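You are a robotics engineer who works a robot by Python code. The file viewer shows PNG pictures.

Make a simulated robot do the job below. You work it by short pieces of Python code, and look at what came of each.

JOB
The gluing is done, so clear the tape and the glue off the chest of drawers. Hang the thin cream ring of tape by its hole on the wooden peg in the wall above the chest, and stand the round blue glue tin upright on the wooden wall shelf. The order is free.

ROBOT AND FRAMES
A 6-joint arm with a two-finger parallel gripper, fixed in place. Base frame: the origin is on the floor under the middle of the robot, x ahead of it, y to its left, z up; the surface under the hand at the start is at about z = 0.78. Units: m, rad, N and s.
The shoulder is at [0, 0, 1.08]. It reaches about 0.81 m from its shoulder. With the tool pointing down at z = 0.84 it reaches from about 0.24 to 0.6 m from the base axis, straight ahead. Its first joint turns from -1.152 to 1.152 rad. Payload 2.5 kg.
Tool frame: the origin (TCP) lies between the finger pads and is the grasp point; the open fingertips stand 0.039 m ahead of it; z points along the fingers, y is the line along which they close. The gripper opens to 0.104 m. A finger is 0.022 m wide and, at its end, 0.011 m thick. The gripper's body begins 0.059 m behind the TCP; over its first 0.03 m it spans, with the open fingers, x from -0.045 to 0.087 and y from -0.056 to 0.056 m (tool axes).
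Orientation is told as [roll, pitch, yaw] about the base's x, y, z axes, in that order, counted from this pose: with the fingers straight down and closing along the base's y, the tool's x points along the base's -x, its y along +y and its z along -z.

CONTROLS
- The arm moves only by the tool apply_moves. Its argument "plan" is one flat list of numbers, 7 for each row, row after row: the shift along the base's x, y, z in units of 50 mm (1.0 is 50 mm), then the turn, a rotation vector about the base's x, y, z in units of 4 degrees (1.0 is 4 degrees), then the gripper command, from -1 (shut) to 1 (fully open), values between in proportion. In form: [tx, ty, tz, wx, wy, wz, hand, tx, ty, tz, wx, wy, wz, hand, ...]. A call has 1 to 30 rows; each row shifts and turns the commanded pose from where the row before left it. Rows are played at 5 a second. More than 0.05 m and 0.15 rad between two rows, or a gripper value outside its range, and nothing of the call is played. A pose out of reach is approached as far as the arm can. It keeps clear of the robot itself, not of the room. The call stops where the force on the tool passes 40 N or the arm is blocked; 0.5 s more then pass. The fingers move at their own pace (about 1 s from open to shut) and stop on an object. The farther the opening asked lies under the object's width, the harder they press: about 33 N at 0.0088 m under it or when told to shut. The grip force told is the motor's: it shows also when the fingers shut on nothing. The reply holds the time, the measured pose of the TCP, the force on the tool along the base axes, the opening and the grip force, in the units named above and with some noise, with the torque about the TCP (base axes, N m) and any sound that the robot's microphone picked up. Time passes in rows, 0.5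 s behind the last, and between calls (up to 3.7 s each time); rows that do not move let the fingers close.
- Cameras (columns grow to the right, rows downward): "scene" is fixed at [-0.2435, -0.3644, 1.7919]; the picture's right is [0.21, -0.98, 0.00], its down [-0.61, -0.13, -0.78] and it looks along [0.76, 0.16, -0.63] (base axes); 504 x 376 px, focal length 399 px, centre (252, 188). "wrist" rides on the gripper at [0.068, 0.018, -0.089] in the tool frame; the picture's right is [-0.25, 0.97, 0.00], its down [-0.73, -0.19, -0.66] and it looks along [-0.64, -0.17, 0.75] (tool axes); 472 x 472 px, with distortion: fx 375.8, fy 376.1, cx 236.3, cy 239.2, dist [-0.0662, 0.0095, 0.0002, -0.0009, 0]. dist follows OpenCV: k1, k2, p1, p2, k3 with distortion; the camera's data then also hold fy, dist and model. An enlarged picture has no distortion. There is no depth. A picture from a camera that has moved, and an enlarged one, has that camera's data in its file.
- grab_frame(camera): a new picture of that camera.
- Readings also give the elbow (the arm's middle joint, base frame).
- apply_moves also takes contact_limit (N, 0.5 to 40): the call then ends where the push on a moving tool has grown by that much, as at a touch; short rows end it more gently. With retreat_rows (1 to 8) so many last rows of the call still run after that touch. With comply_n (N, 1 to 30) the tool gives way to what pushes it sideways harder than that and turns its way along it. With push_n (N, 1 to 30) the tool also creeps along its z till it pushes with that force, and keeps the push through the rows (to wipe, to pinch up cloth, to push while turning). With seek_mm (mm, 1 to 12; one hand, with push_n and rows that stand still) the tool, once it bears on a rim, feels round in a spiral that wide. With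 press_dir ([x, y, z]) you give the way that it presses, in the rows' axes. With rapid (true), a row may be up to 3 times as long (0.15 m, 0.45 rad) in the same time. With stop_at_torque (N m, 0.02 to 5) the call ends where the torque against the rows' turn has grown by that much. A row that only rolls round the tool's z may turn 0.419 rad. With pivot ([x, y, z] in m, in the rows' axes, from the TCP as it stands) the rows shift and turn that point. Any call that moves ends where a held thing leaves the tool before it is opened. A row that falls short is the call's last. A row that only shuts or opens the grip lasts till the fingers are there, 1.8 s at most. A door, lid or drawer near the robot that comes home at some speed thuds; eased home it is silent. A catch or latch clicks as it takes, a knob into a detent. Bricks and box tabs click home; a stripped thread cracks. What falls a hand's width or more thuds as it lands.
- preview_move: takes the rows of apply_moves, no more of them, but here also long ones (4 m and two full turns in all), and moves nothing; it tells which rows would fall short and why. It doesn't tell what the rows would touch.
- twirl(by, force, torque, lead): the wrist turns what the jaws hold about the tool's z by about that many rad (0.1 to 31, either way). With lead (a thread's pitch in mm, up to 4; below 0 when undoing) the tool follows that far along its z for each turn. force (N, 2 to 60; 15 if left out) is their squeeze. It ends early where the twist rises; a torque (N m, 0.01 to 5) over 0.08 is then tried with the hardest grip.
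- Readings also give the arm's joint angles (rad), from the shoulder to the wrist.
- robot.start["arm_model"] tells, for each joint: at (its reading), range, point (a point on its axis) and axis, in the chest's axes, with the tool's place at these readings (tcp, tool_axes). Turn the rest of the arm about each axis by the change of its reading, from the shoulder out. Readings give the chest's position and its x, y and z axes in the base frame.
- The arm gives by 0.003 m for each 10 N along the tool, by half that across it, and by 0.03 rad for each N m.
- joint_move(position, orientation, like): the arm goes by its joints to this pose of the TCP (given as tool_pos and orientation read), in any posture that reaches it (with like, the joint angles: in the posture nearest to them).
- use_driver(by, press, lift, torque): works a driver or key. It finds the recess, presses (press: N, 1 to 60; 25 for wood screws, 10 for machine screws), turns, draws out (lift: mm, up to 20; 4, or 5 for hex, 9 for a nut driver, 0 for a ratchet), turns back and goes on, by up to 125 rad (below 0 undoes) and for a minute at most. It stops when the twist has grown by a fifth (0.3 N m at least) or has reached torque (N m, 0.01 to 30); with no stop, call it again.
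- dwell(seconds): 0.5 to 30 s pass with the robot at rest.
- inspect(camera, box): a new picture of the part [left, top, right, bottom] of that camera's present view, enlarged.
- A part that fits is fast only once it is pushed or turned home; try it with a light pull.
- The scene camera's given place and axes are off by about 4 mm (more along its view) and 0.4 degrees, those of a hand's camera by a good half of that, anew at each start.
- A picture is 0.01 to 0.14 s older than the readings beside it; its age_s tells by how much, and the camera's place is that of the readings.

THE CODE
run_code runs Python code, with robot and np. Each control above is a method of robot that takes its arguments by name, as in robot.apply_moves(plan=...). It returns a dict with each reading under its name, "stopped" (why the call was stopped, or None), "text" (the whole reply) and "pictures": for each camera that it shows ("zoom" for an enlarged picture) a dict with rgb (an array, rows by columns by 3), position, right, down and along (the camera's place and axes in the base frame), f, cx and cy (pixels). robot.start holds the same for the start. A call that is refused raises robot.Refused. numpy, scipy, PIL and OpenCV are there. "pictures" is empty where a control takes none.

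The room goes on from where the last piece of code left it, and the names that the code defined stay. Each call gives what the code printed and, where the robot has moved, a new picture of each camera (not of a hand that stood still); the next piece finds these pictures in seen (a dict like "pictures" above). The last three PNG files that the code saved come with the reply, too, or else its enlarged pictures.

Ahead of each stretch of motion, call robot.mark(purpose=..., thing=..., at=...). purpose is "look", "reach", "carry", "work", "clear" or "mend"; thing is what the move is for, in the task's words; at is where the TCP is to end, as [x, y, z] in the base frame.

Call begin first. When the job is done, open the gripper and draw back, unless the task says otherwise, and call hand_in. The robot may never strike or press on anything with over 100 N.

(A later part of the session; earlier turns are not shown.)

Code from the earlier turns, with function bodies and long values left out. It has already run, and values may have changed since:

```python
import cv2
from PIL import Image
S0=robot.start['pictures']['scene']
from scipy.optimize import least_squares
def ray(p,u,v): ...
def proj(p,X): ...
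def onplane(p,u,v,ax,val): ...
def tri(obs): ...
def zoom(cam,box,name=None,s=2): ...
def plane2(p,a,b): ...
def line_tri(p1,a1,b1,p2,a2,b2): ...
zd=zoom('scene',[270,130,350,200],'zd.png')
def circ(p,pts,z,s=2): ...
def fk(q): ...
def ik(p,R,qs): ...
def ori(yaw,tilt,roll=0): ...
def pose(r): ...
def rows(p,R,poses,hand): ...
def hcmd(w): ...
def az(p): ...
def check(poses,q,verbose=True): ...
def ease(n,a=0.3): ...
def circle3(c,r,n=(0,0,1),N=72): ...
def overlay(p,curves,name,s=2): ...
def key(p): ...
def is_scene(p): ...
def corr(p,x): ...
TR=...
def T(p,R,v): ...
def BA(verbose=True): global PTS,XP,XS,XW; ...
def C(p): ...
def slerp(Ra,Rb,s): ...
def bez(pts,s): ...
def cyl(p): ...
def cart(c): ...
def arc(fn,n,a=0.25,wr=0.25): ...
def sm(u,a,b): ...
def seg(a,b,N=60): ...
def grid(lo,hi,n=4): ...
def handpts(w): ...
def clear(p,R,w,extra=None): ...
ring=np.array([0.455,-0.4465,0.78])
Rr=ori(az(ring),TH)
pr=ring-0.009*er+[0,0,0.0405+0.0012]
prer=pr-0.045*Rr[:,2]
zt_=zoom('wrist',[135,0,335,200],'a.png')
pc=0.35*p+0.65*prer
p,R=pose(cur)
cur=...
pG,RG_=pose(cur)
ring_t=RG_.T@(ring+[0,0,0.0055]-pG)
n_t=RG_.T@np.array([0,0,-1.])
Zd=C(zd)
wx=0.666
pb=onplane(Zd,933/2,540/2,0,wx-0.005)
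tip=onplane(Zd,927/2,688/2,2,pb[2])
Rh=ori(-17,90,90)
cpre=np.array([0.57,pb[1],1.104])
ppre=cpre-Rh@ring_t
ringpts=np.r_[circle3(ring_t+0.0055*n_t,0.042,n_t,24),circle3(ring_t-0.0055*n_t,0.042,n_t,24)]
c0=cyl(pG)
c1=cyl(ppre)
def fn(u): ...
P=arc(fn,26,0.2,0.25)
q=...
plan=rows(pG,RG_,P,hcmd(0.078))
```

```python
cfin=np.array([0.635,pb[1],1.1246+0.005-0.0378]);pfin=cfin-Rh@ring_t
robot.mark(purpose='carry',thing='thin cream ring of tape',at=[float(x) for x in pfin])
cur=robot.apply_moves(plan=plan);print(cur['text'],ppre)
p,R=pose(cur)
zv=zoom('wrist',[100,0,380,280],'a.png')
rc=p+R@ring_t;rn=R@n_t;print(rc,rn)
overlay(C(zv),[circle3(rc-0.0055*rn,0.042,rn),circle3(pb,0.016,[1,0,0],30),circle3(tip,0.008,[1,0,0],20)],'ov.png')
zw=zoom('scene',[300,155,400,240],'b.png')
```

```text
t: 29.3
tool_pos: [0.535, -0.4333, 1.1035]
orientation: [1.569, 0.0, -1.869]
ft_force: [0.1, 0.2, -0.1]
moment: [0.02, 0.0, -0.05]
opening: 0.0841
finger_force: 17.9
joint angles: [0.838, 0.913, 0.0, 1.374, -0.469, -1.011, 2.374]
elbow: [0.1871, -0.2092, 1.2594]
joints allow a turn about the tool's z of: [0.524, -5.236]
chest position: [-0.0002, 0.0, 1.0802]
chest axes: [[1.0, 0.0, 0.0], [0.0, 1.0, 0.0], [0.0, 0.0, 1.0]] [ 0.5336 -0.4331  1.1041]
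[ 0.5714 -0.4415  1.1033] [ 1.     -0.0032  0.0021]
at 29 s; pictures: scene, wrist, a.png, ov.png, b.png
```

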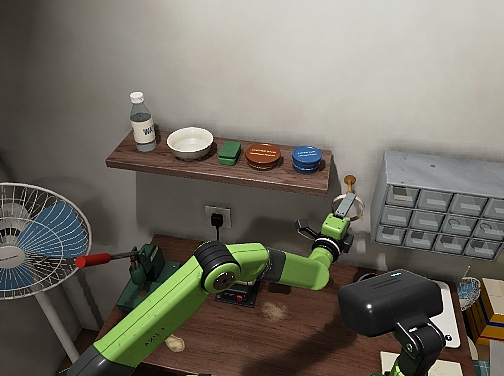

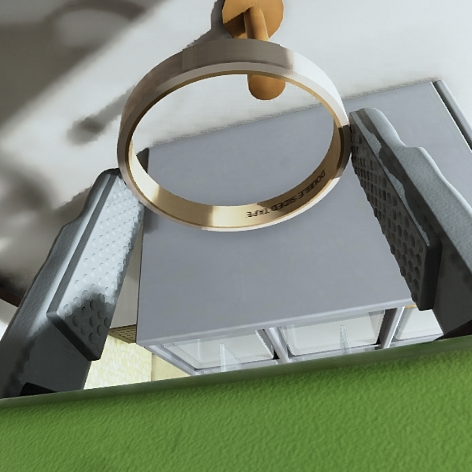

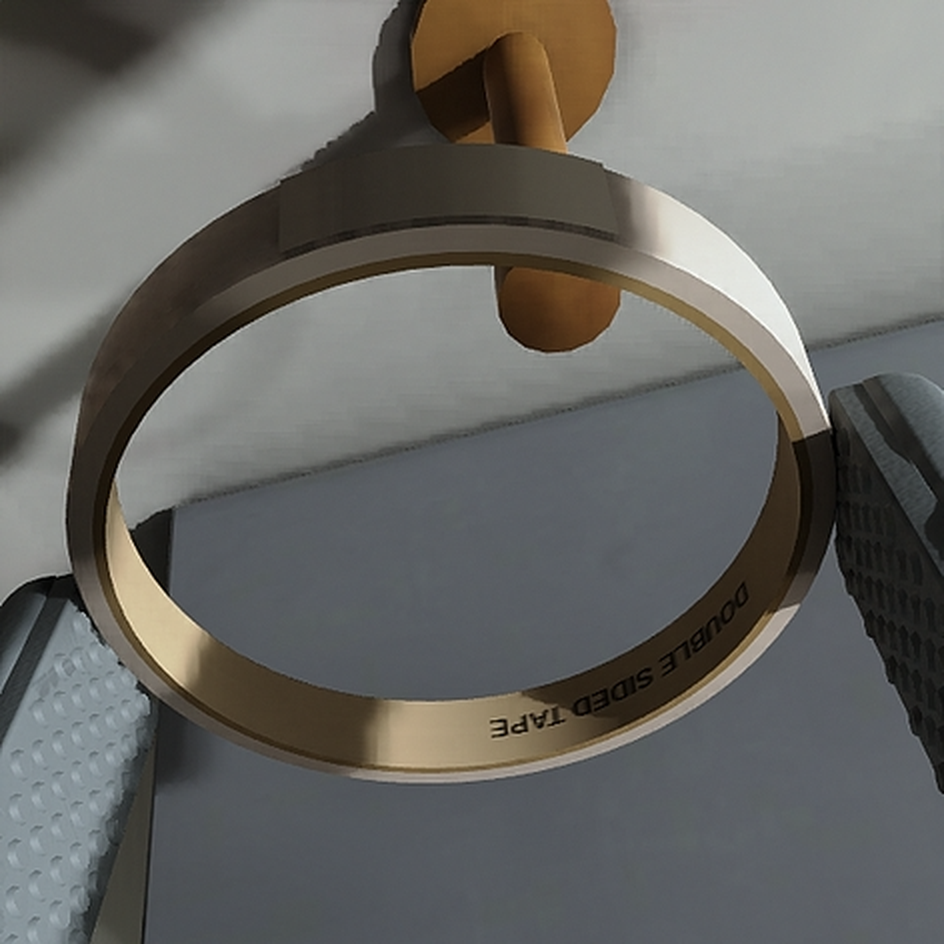

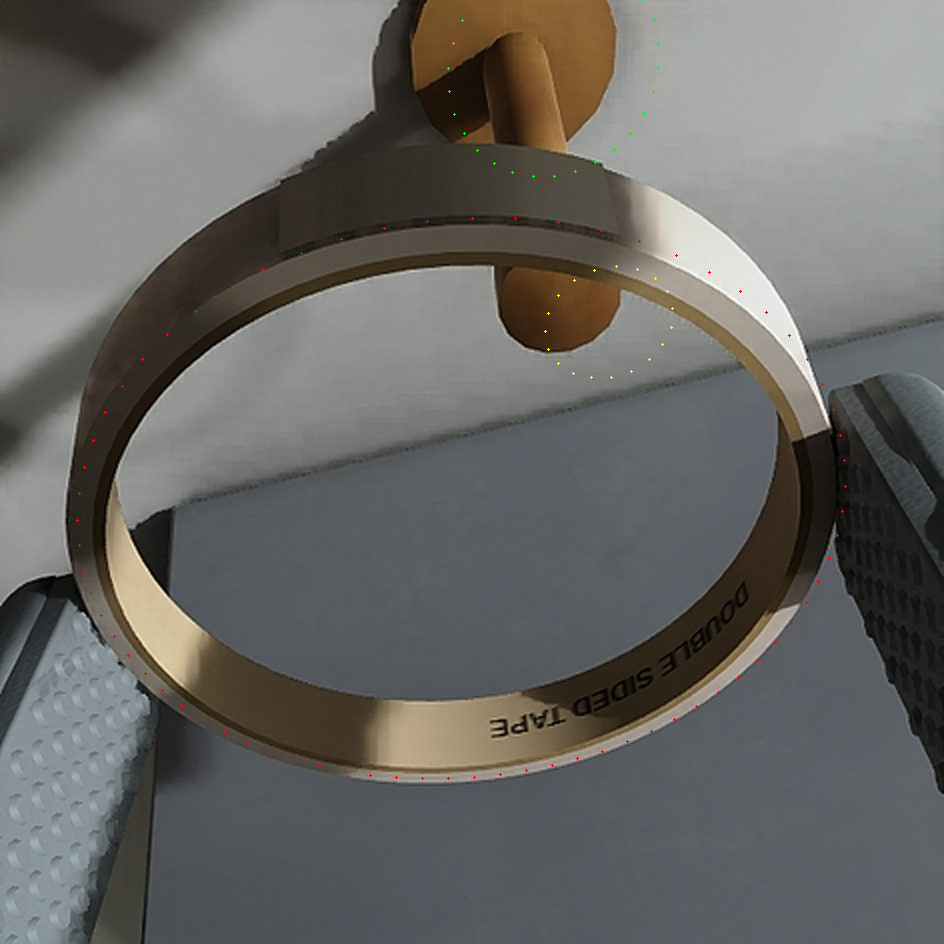

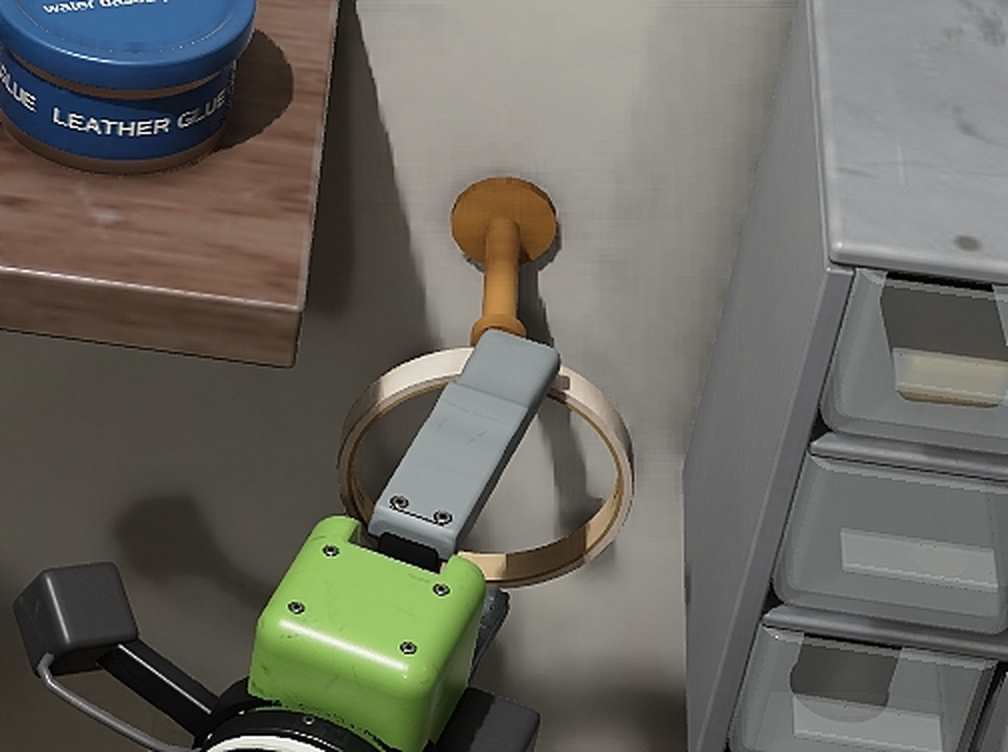

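```python
TR['pegb']=[(zd,933,540),(zv,515,60)]
TR['pegt']=[(zd,927,688),(zv,559,304)]
TR['tab1'].append((zt_,303,114));TR['tab2'].append((zt_,311,190))
BA(False)
for n in ('pegb','pegt'): print(n,PTS[n],tri([(C(p_),u/2,v/2) for p_,u,v in TR[n]]))
def fitring(z,pts,rad,c0,n0):
    def f(x):
        n=np.array([1,x[3],x[4]]);n/=np.linalg.norm(n);r=[]
        for u,v in pts:
            o,d=ray(z,u/2,v/2);X=o+d*((x[:3]-o)@n)/(d@n);r.append(np.linalg.norm(X-x[:3])-rad)
        return np.array(r)*1000
    s=least_squares(f,np.r_[c0,n0[1],n0[2]]);return s.x,np.std(s.fun)
print(fitring(C(zv),[(106,535),(150,415),(260,320),(400,271),(490,265),(620,289),(740,360),(801,490),(760,620),(640,722),(430,768),(250,728),(140,635)],0.0378,rc,rn))
```

```text
cost 9.51422281315579 scene [ 0.0028 -0.0036 -0.0033 -0.001   0.      0.0083] wrist [ 0.0006  0.0004  0.0003 -0.0007 -0.0013 -0.0004]
pegb [ 0.669  -0.4419  1.1194] (array([ 0.669 , -0.4419,  1.1193]), [0.0001684308131934697, 0.0001684308131934874])
pegt [ 0.6082 -0.442   1.1191] (array([ 0.6082, -0.442 ,  1.1191]), [2.7013937548063738e-05, 2.701393754788306e-05])
(array([ 0.5646, -0.4408,  1.1027, -0.0109,  0.0072]), np.float64(0.13626584116334925))
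at 29 s; pictures: none, as the robot has not moved
```

```python
rc=np.array([0.5703,-0.4409,1.1027]);cfin=np.array([0.641,-0.442,1.0868]);d=cfin-rc
h=hcmd(0.078)
print(clear(p+d,R,0.104,ringpts))
mid=d+[0,0,0.005]
P=[(p+bez([[0,0,0],[0.05,-0.001,0],[d[0],d[1],0],mid],s),R) for s in ease(8)]
robot.mark(purpose='carry',thing='thin cream ring of tape',at=[float(x) for x in p+d])
cur=robot.apply_moves(plan=rows(p,R,P+[(p+d+[0,0,0.002],R),(p+d,R)],h),contact_limit=2.5);print(cur['text'],p+d)
zx=zoom('wrist',[180,0,400,220],'a.png')
zy=zoom('scene',[310,155,395,225],'b.png')
```

```text
{'shelf': 0.04, 'cab': 0.024, 'wall': 0.017, 'top': 0.238}
t: 33.2
tool_pos: [0.6037, -0.4341, 1.0881]
orientation: [1.572, -0.002, -1.871]
ft_force: [-0.5, 0.1, -0.2]
moment: [0.03, 0.01, 0.0]
opening: 0.0841
finger_force: 17.7
joint angles: [0.744, 1.096, 0.0, 1.028, -0.524, -0.806, 2.388]
elbow: [0.2238, -0.2087, 1.2051]
joints allow a turn about the tool's z of: [0.524, -5.411]
chest position: [-0.0002, 0.0, 1.0802]
chest axes: [[1.0, 0.0, 0.0], [0.0, 1.0, 0.0], [0.0, 0.0, 1.0]] [ 0.6057 -0.4344  1.0876]
at 33 s; pictures: scene, wrist, a.png, b.png
```

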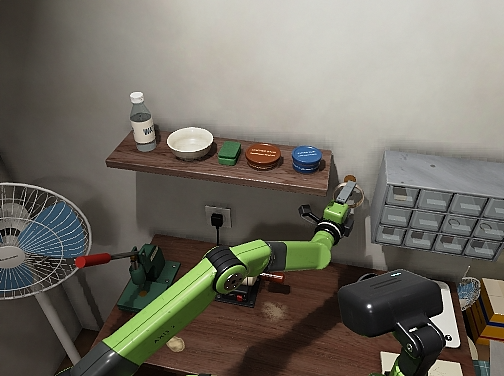

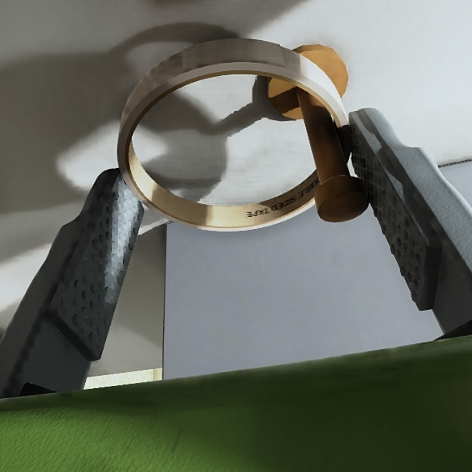

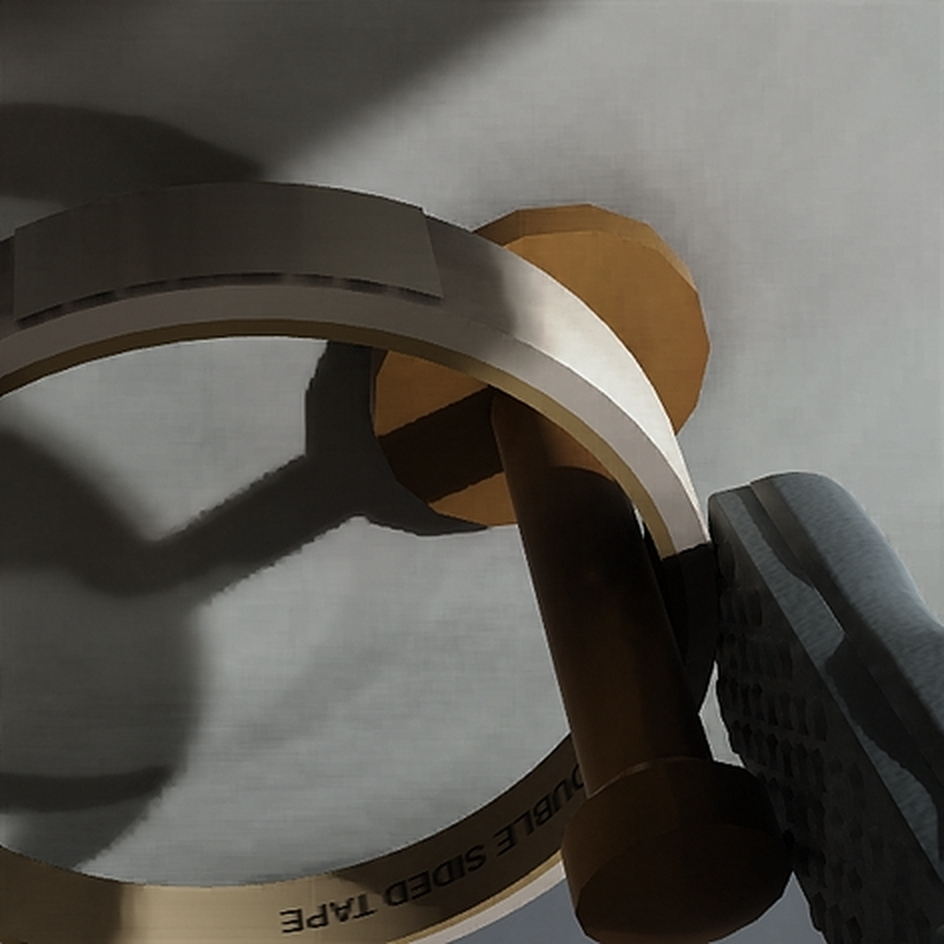

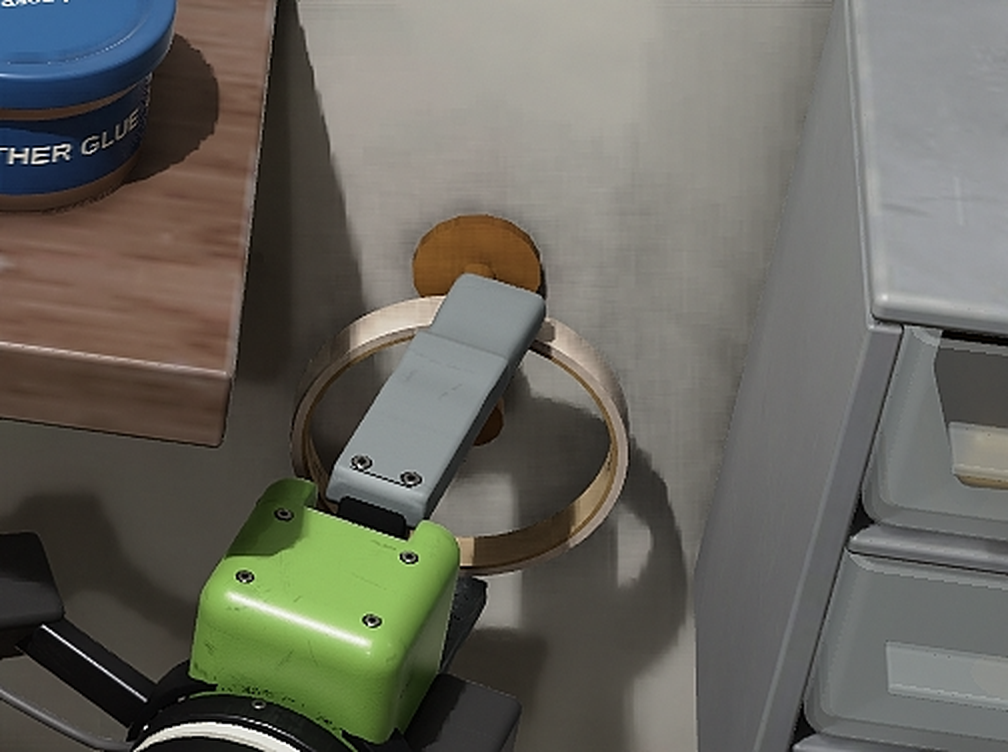

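```python
p,R=pose(cur)
end=p+[-0.15,0.04,0]
P=[(p,R),(p,R)]+[(bez([p,p+[-0.07,0.005,0],end],s),R) for s in ease(9,0.4)]
q=np.array(cur['joint angles'])
for (a,b) in P[::2]:
    q,e=ik(a,b,q);print(a,q.round(2),round(e,4),clear(a,b,0.104))
plan=rows(p,R,P,1)
pv=robot.preview_move(plan=plan)['text'];assert 'every row' in pv
robot.mark(purpose='clear',thing='thin cream ring of tape',at=[float(x) for x in end])
cur=robot.apply_moves(plan=plan);print(cur['text'])
zy=zoom('scene',[270,130,400,230],'b.png')
zx=zoom('wrist',[120,0,360,160],'a.png')
```

```text
[ 0.6037 -0.4341  1.0881] [ 0.74  1.1   0.    1.03 -0.52 -0.81  2.39] 0.0 {'shelf': 0.039, 'cab': 0.045, 'wall': 0.021, 'top': 0.238}
[ 0.599  -0.4337  1.0881] [ 0.75  1.08  0.    1.06 -0.51 -0.83  2.38] 0.0 {'shelf': 0.039, 'cab': 0.045, 'wall': 0.025, 'top': 0.238}
[ 0.5657 -0.4293  1.0881] [ 0.79  1.    0.    1.25 -0.45 -0.95  2.34] 0.0 {'shelf': 0.036, 'cab': 0.052, 'wall': 0.059, 'top': 0.238}
[ 0.5194 -0.4183  1.0881] [ 0.84  0.89  0.    1.49 -0.39 -1.1   2.32] 0.0 {'shelf': 0.036, 'cab': 0.069, 'wall': 0.105, 'top': 0.238}
[ 0.4741 -0.4026  1.0881] [ 0.89  0.8   0.    1.71 -0.35 -1.25  2.3 ] 0.0 {'shelf': 0.033, 'cab': 0.084, 'wall': 0.15, 'top': 0.238}
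[ 0.4537 -0.3941  1.0881] [ 0.92  0.77  0.    1.8  -0.34 -1.31  2.3 ] 0.0 {'shelf': 0.039, 'cab': 0.095, 'wall': 0.171, 'top': 0.238}
t: 36.4
tool_pos: [0.4538, -0.3946, 1.089]
orientation: [1.572, -0.002, -1.873]
ft_force: [0.2, 0.5, -0.4]
moment: [0.0, 0.01, -0.02]
opening: 0.1042
finger_force: 0.0
joint angles: [0.916, 0.764, 0.0, 1.798, -0.337, -1.304, 2.297]
elbow: [0.1532, -0.1998, 1.2986]
joints allow a turn about the tool's z of: [0.698, -5.236]
chest position: [-0.0002, 0.0, 1.0802]
chest axes: [[1.0, 0.0, 0.0], [0.0, 1.0, 0.0], [0.0, 0.0, 1.0]]
at 36 s; pictures: scene, wrist, b.png, a.png
```

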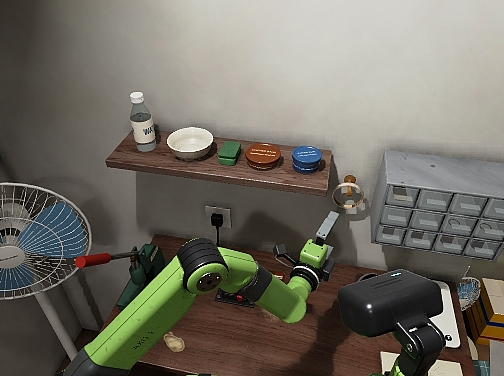

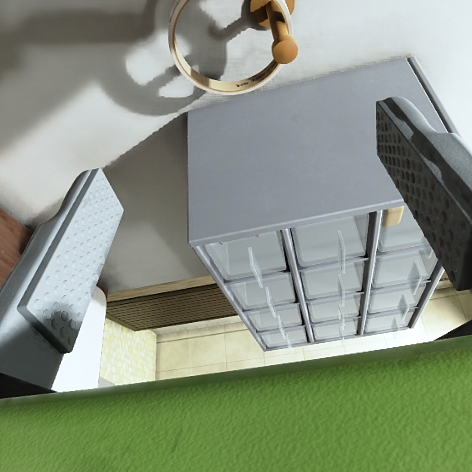

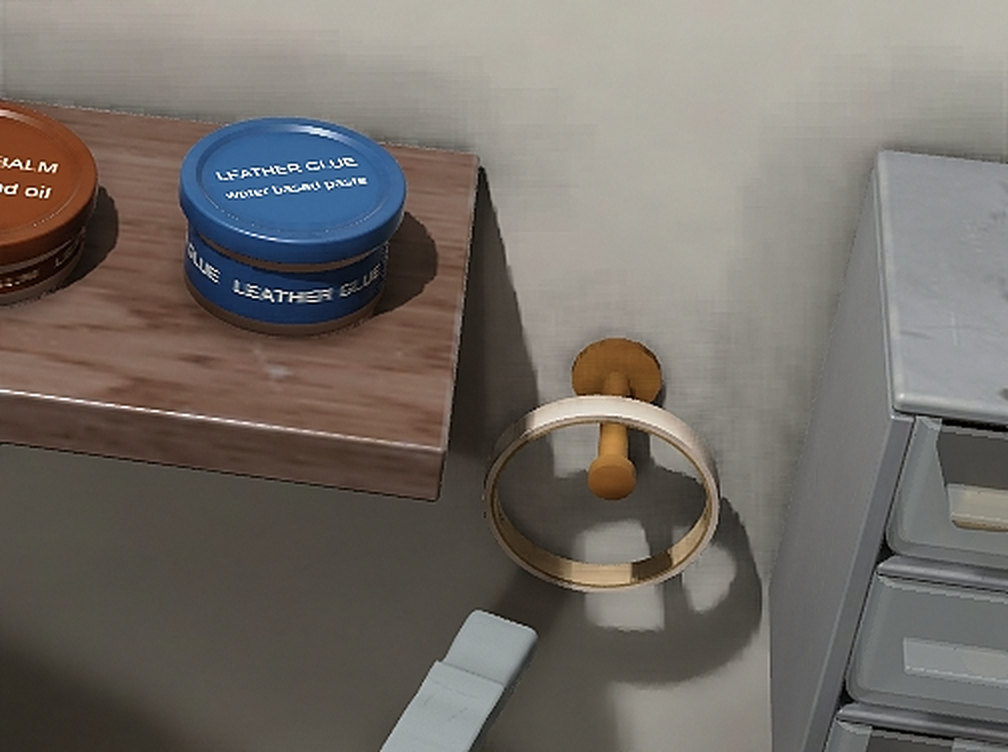

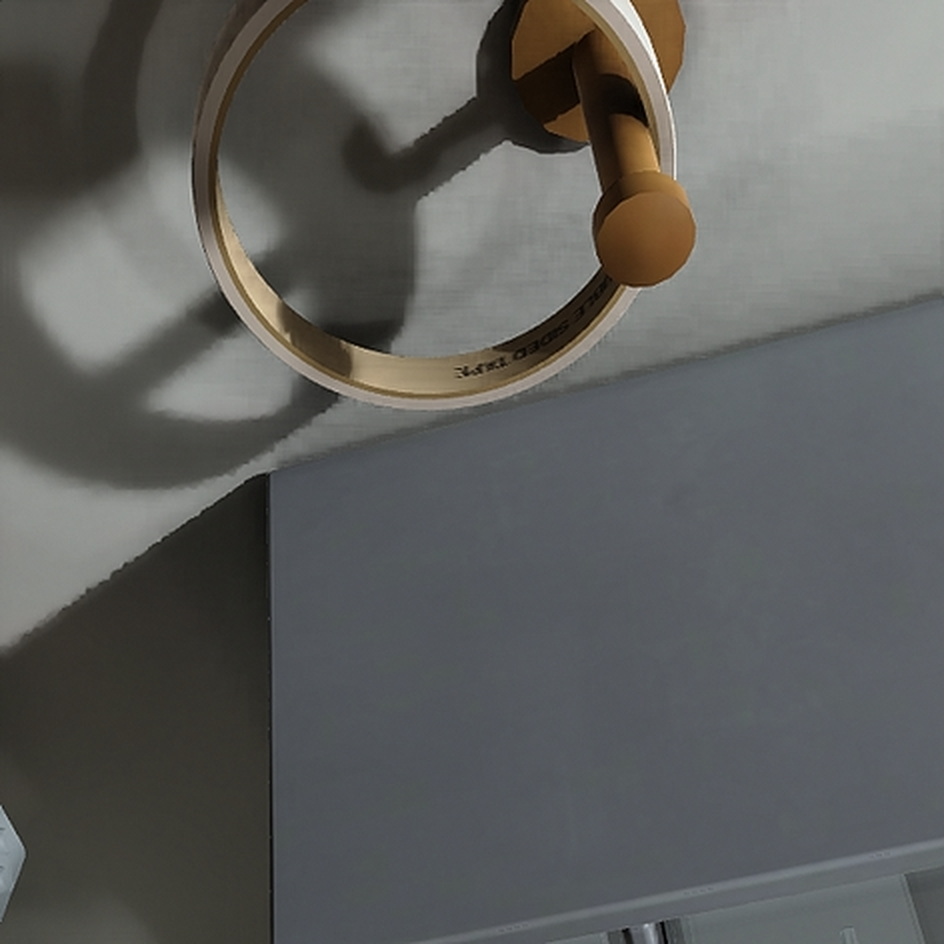

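```python
zy2=zoom('scene',[270,130,400,230],'b.png')
a=cv2.GaussianBlur(zy['rgb'],(5,5),0).astype(int);b=cv2.GaussianBlur(zy2['rgb'],(5,5),0).astype(int)
print(np.abs(a-b).max(),np.abs(a-b).mean())
Image.fromarray(np.hstack([S0['rgb'],robot.grab_frame(camera='scene')['pictures']['scene']['rgb']])).resize((1764,658),Image.LANCZOS).save('a.png')
```

```text
2 0.35000668411572666
at 36 s; pictures: b.png, a.png
```

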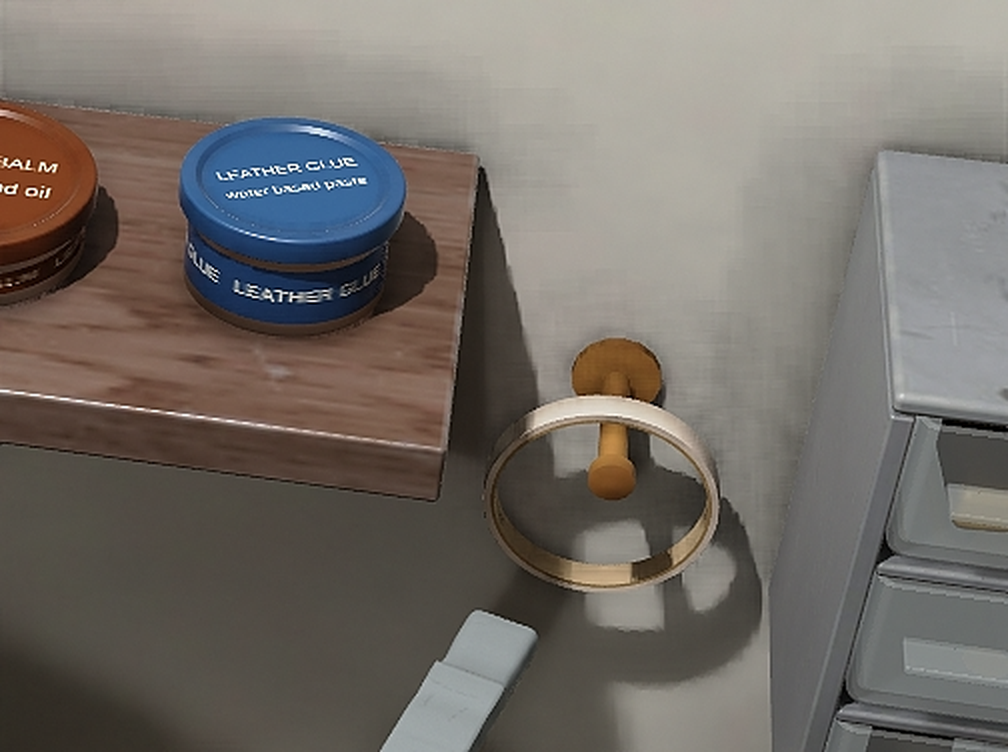

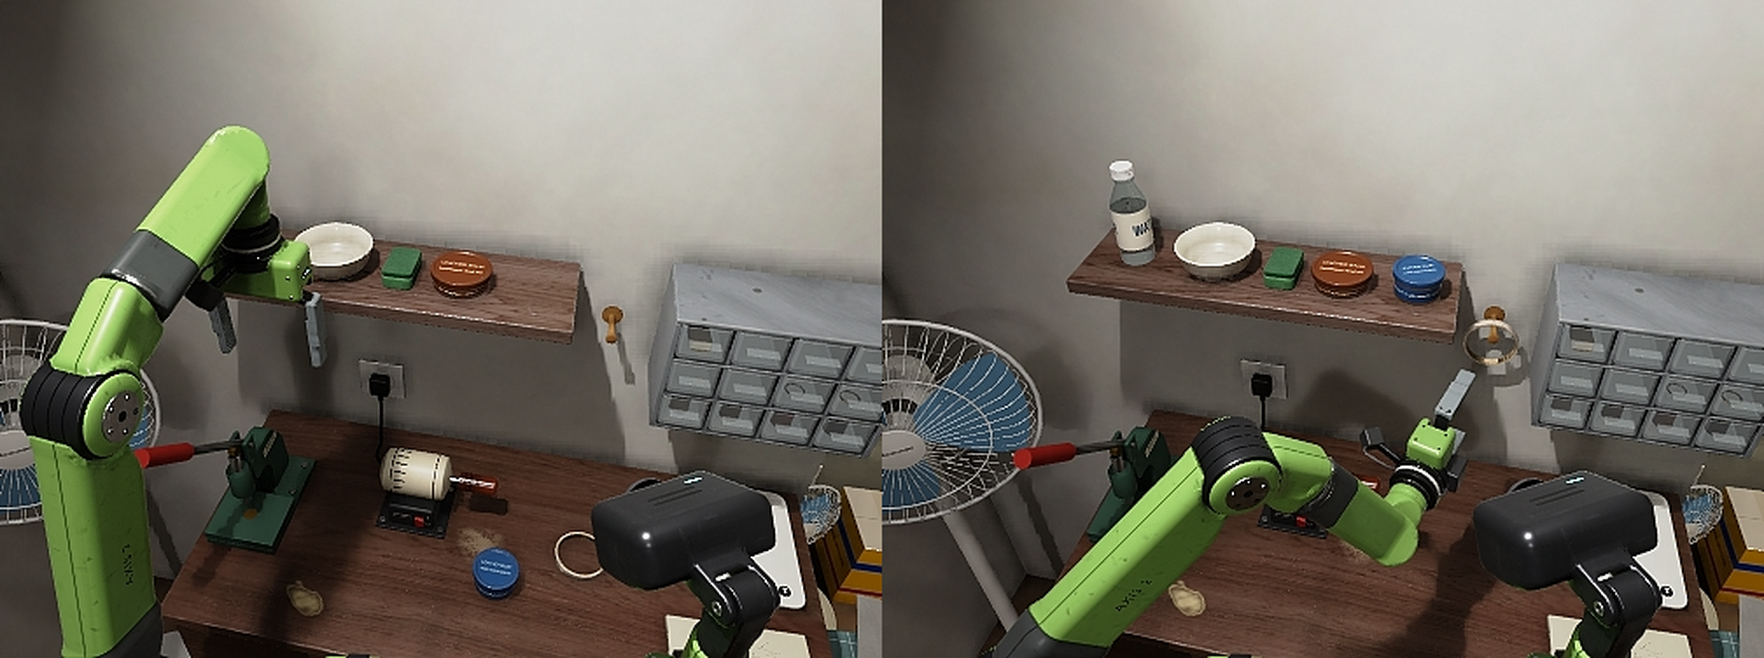

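Request:
hand_in()

```text
Handed in.
```

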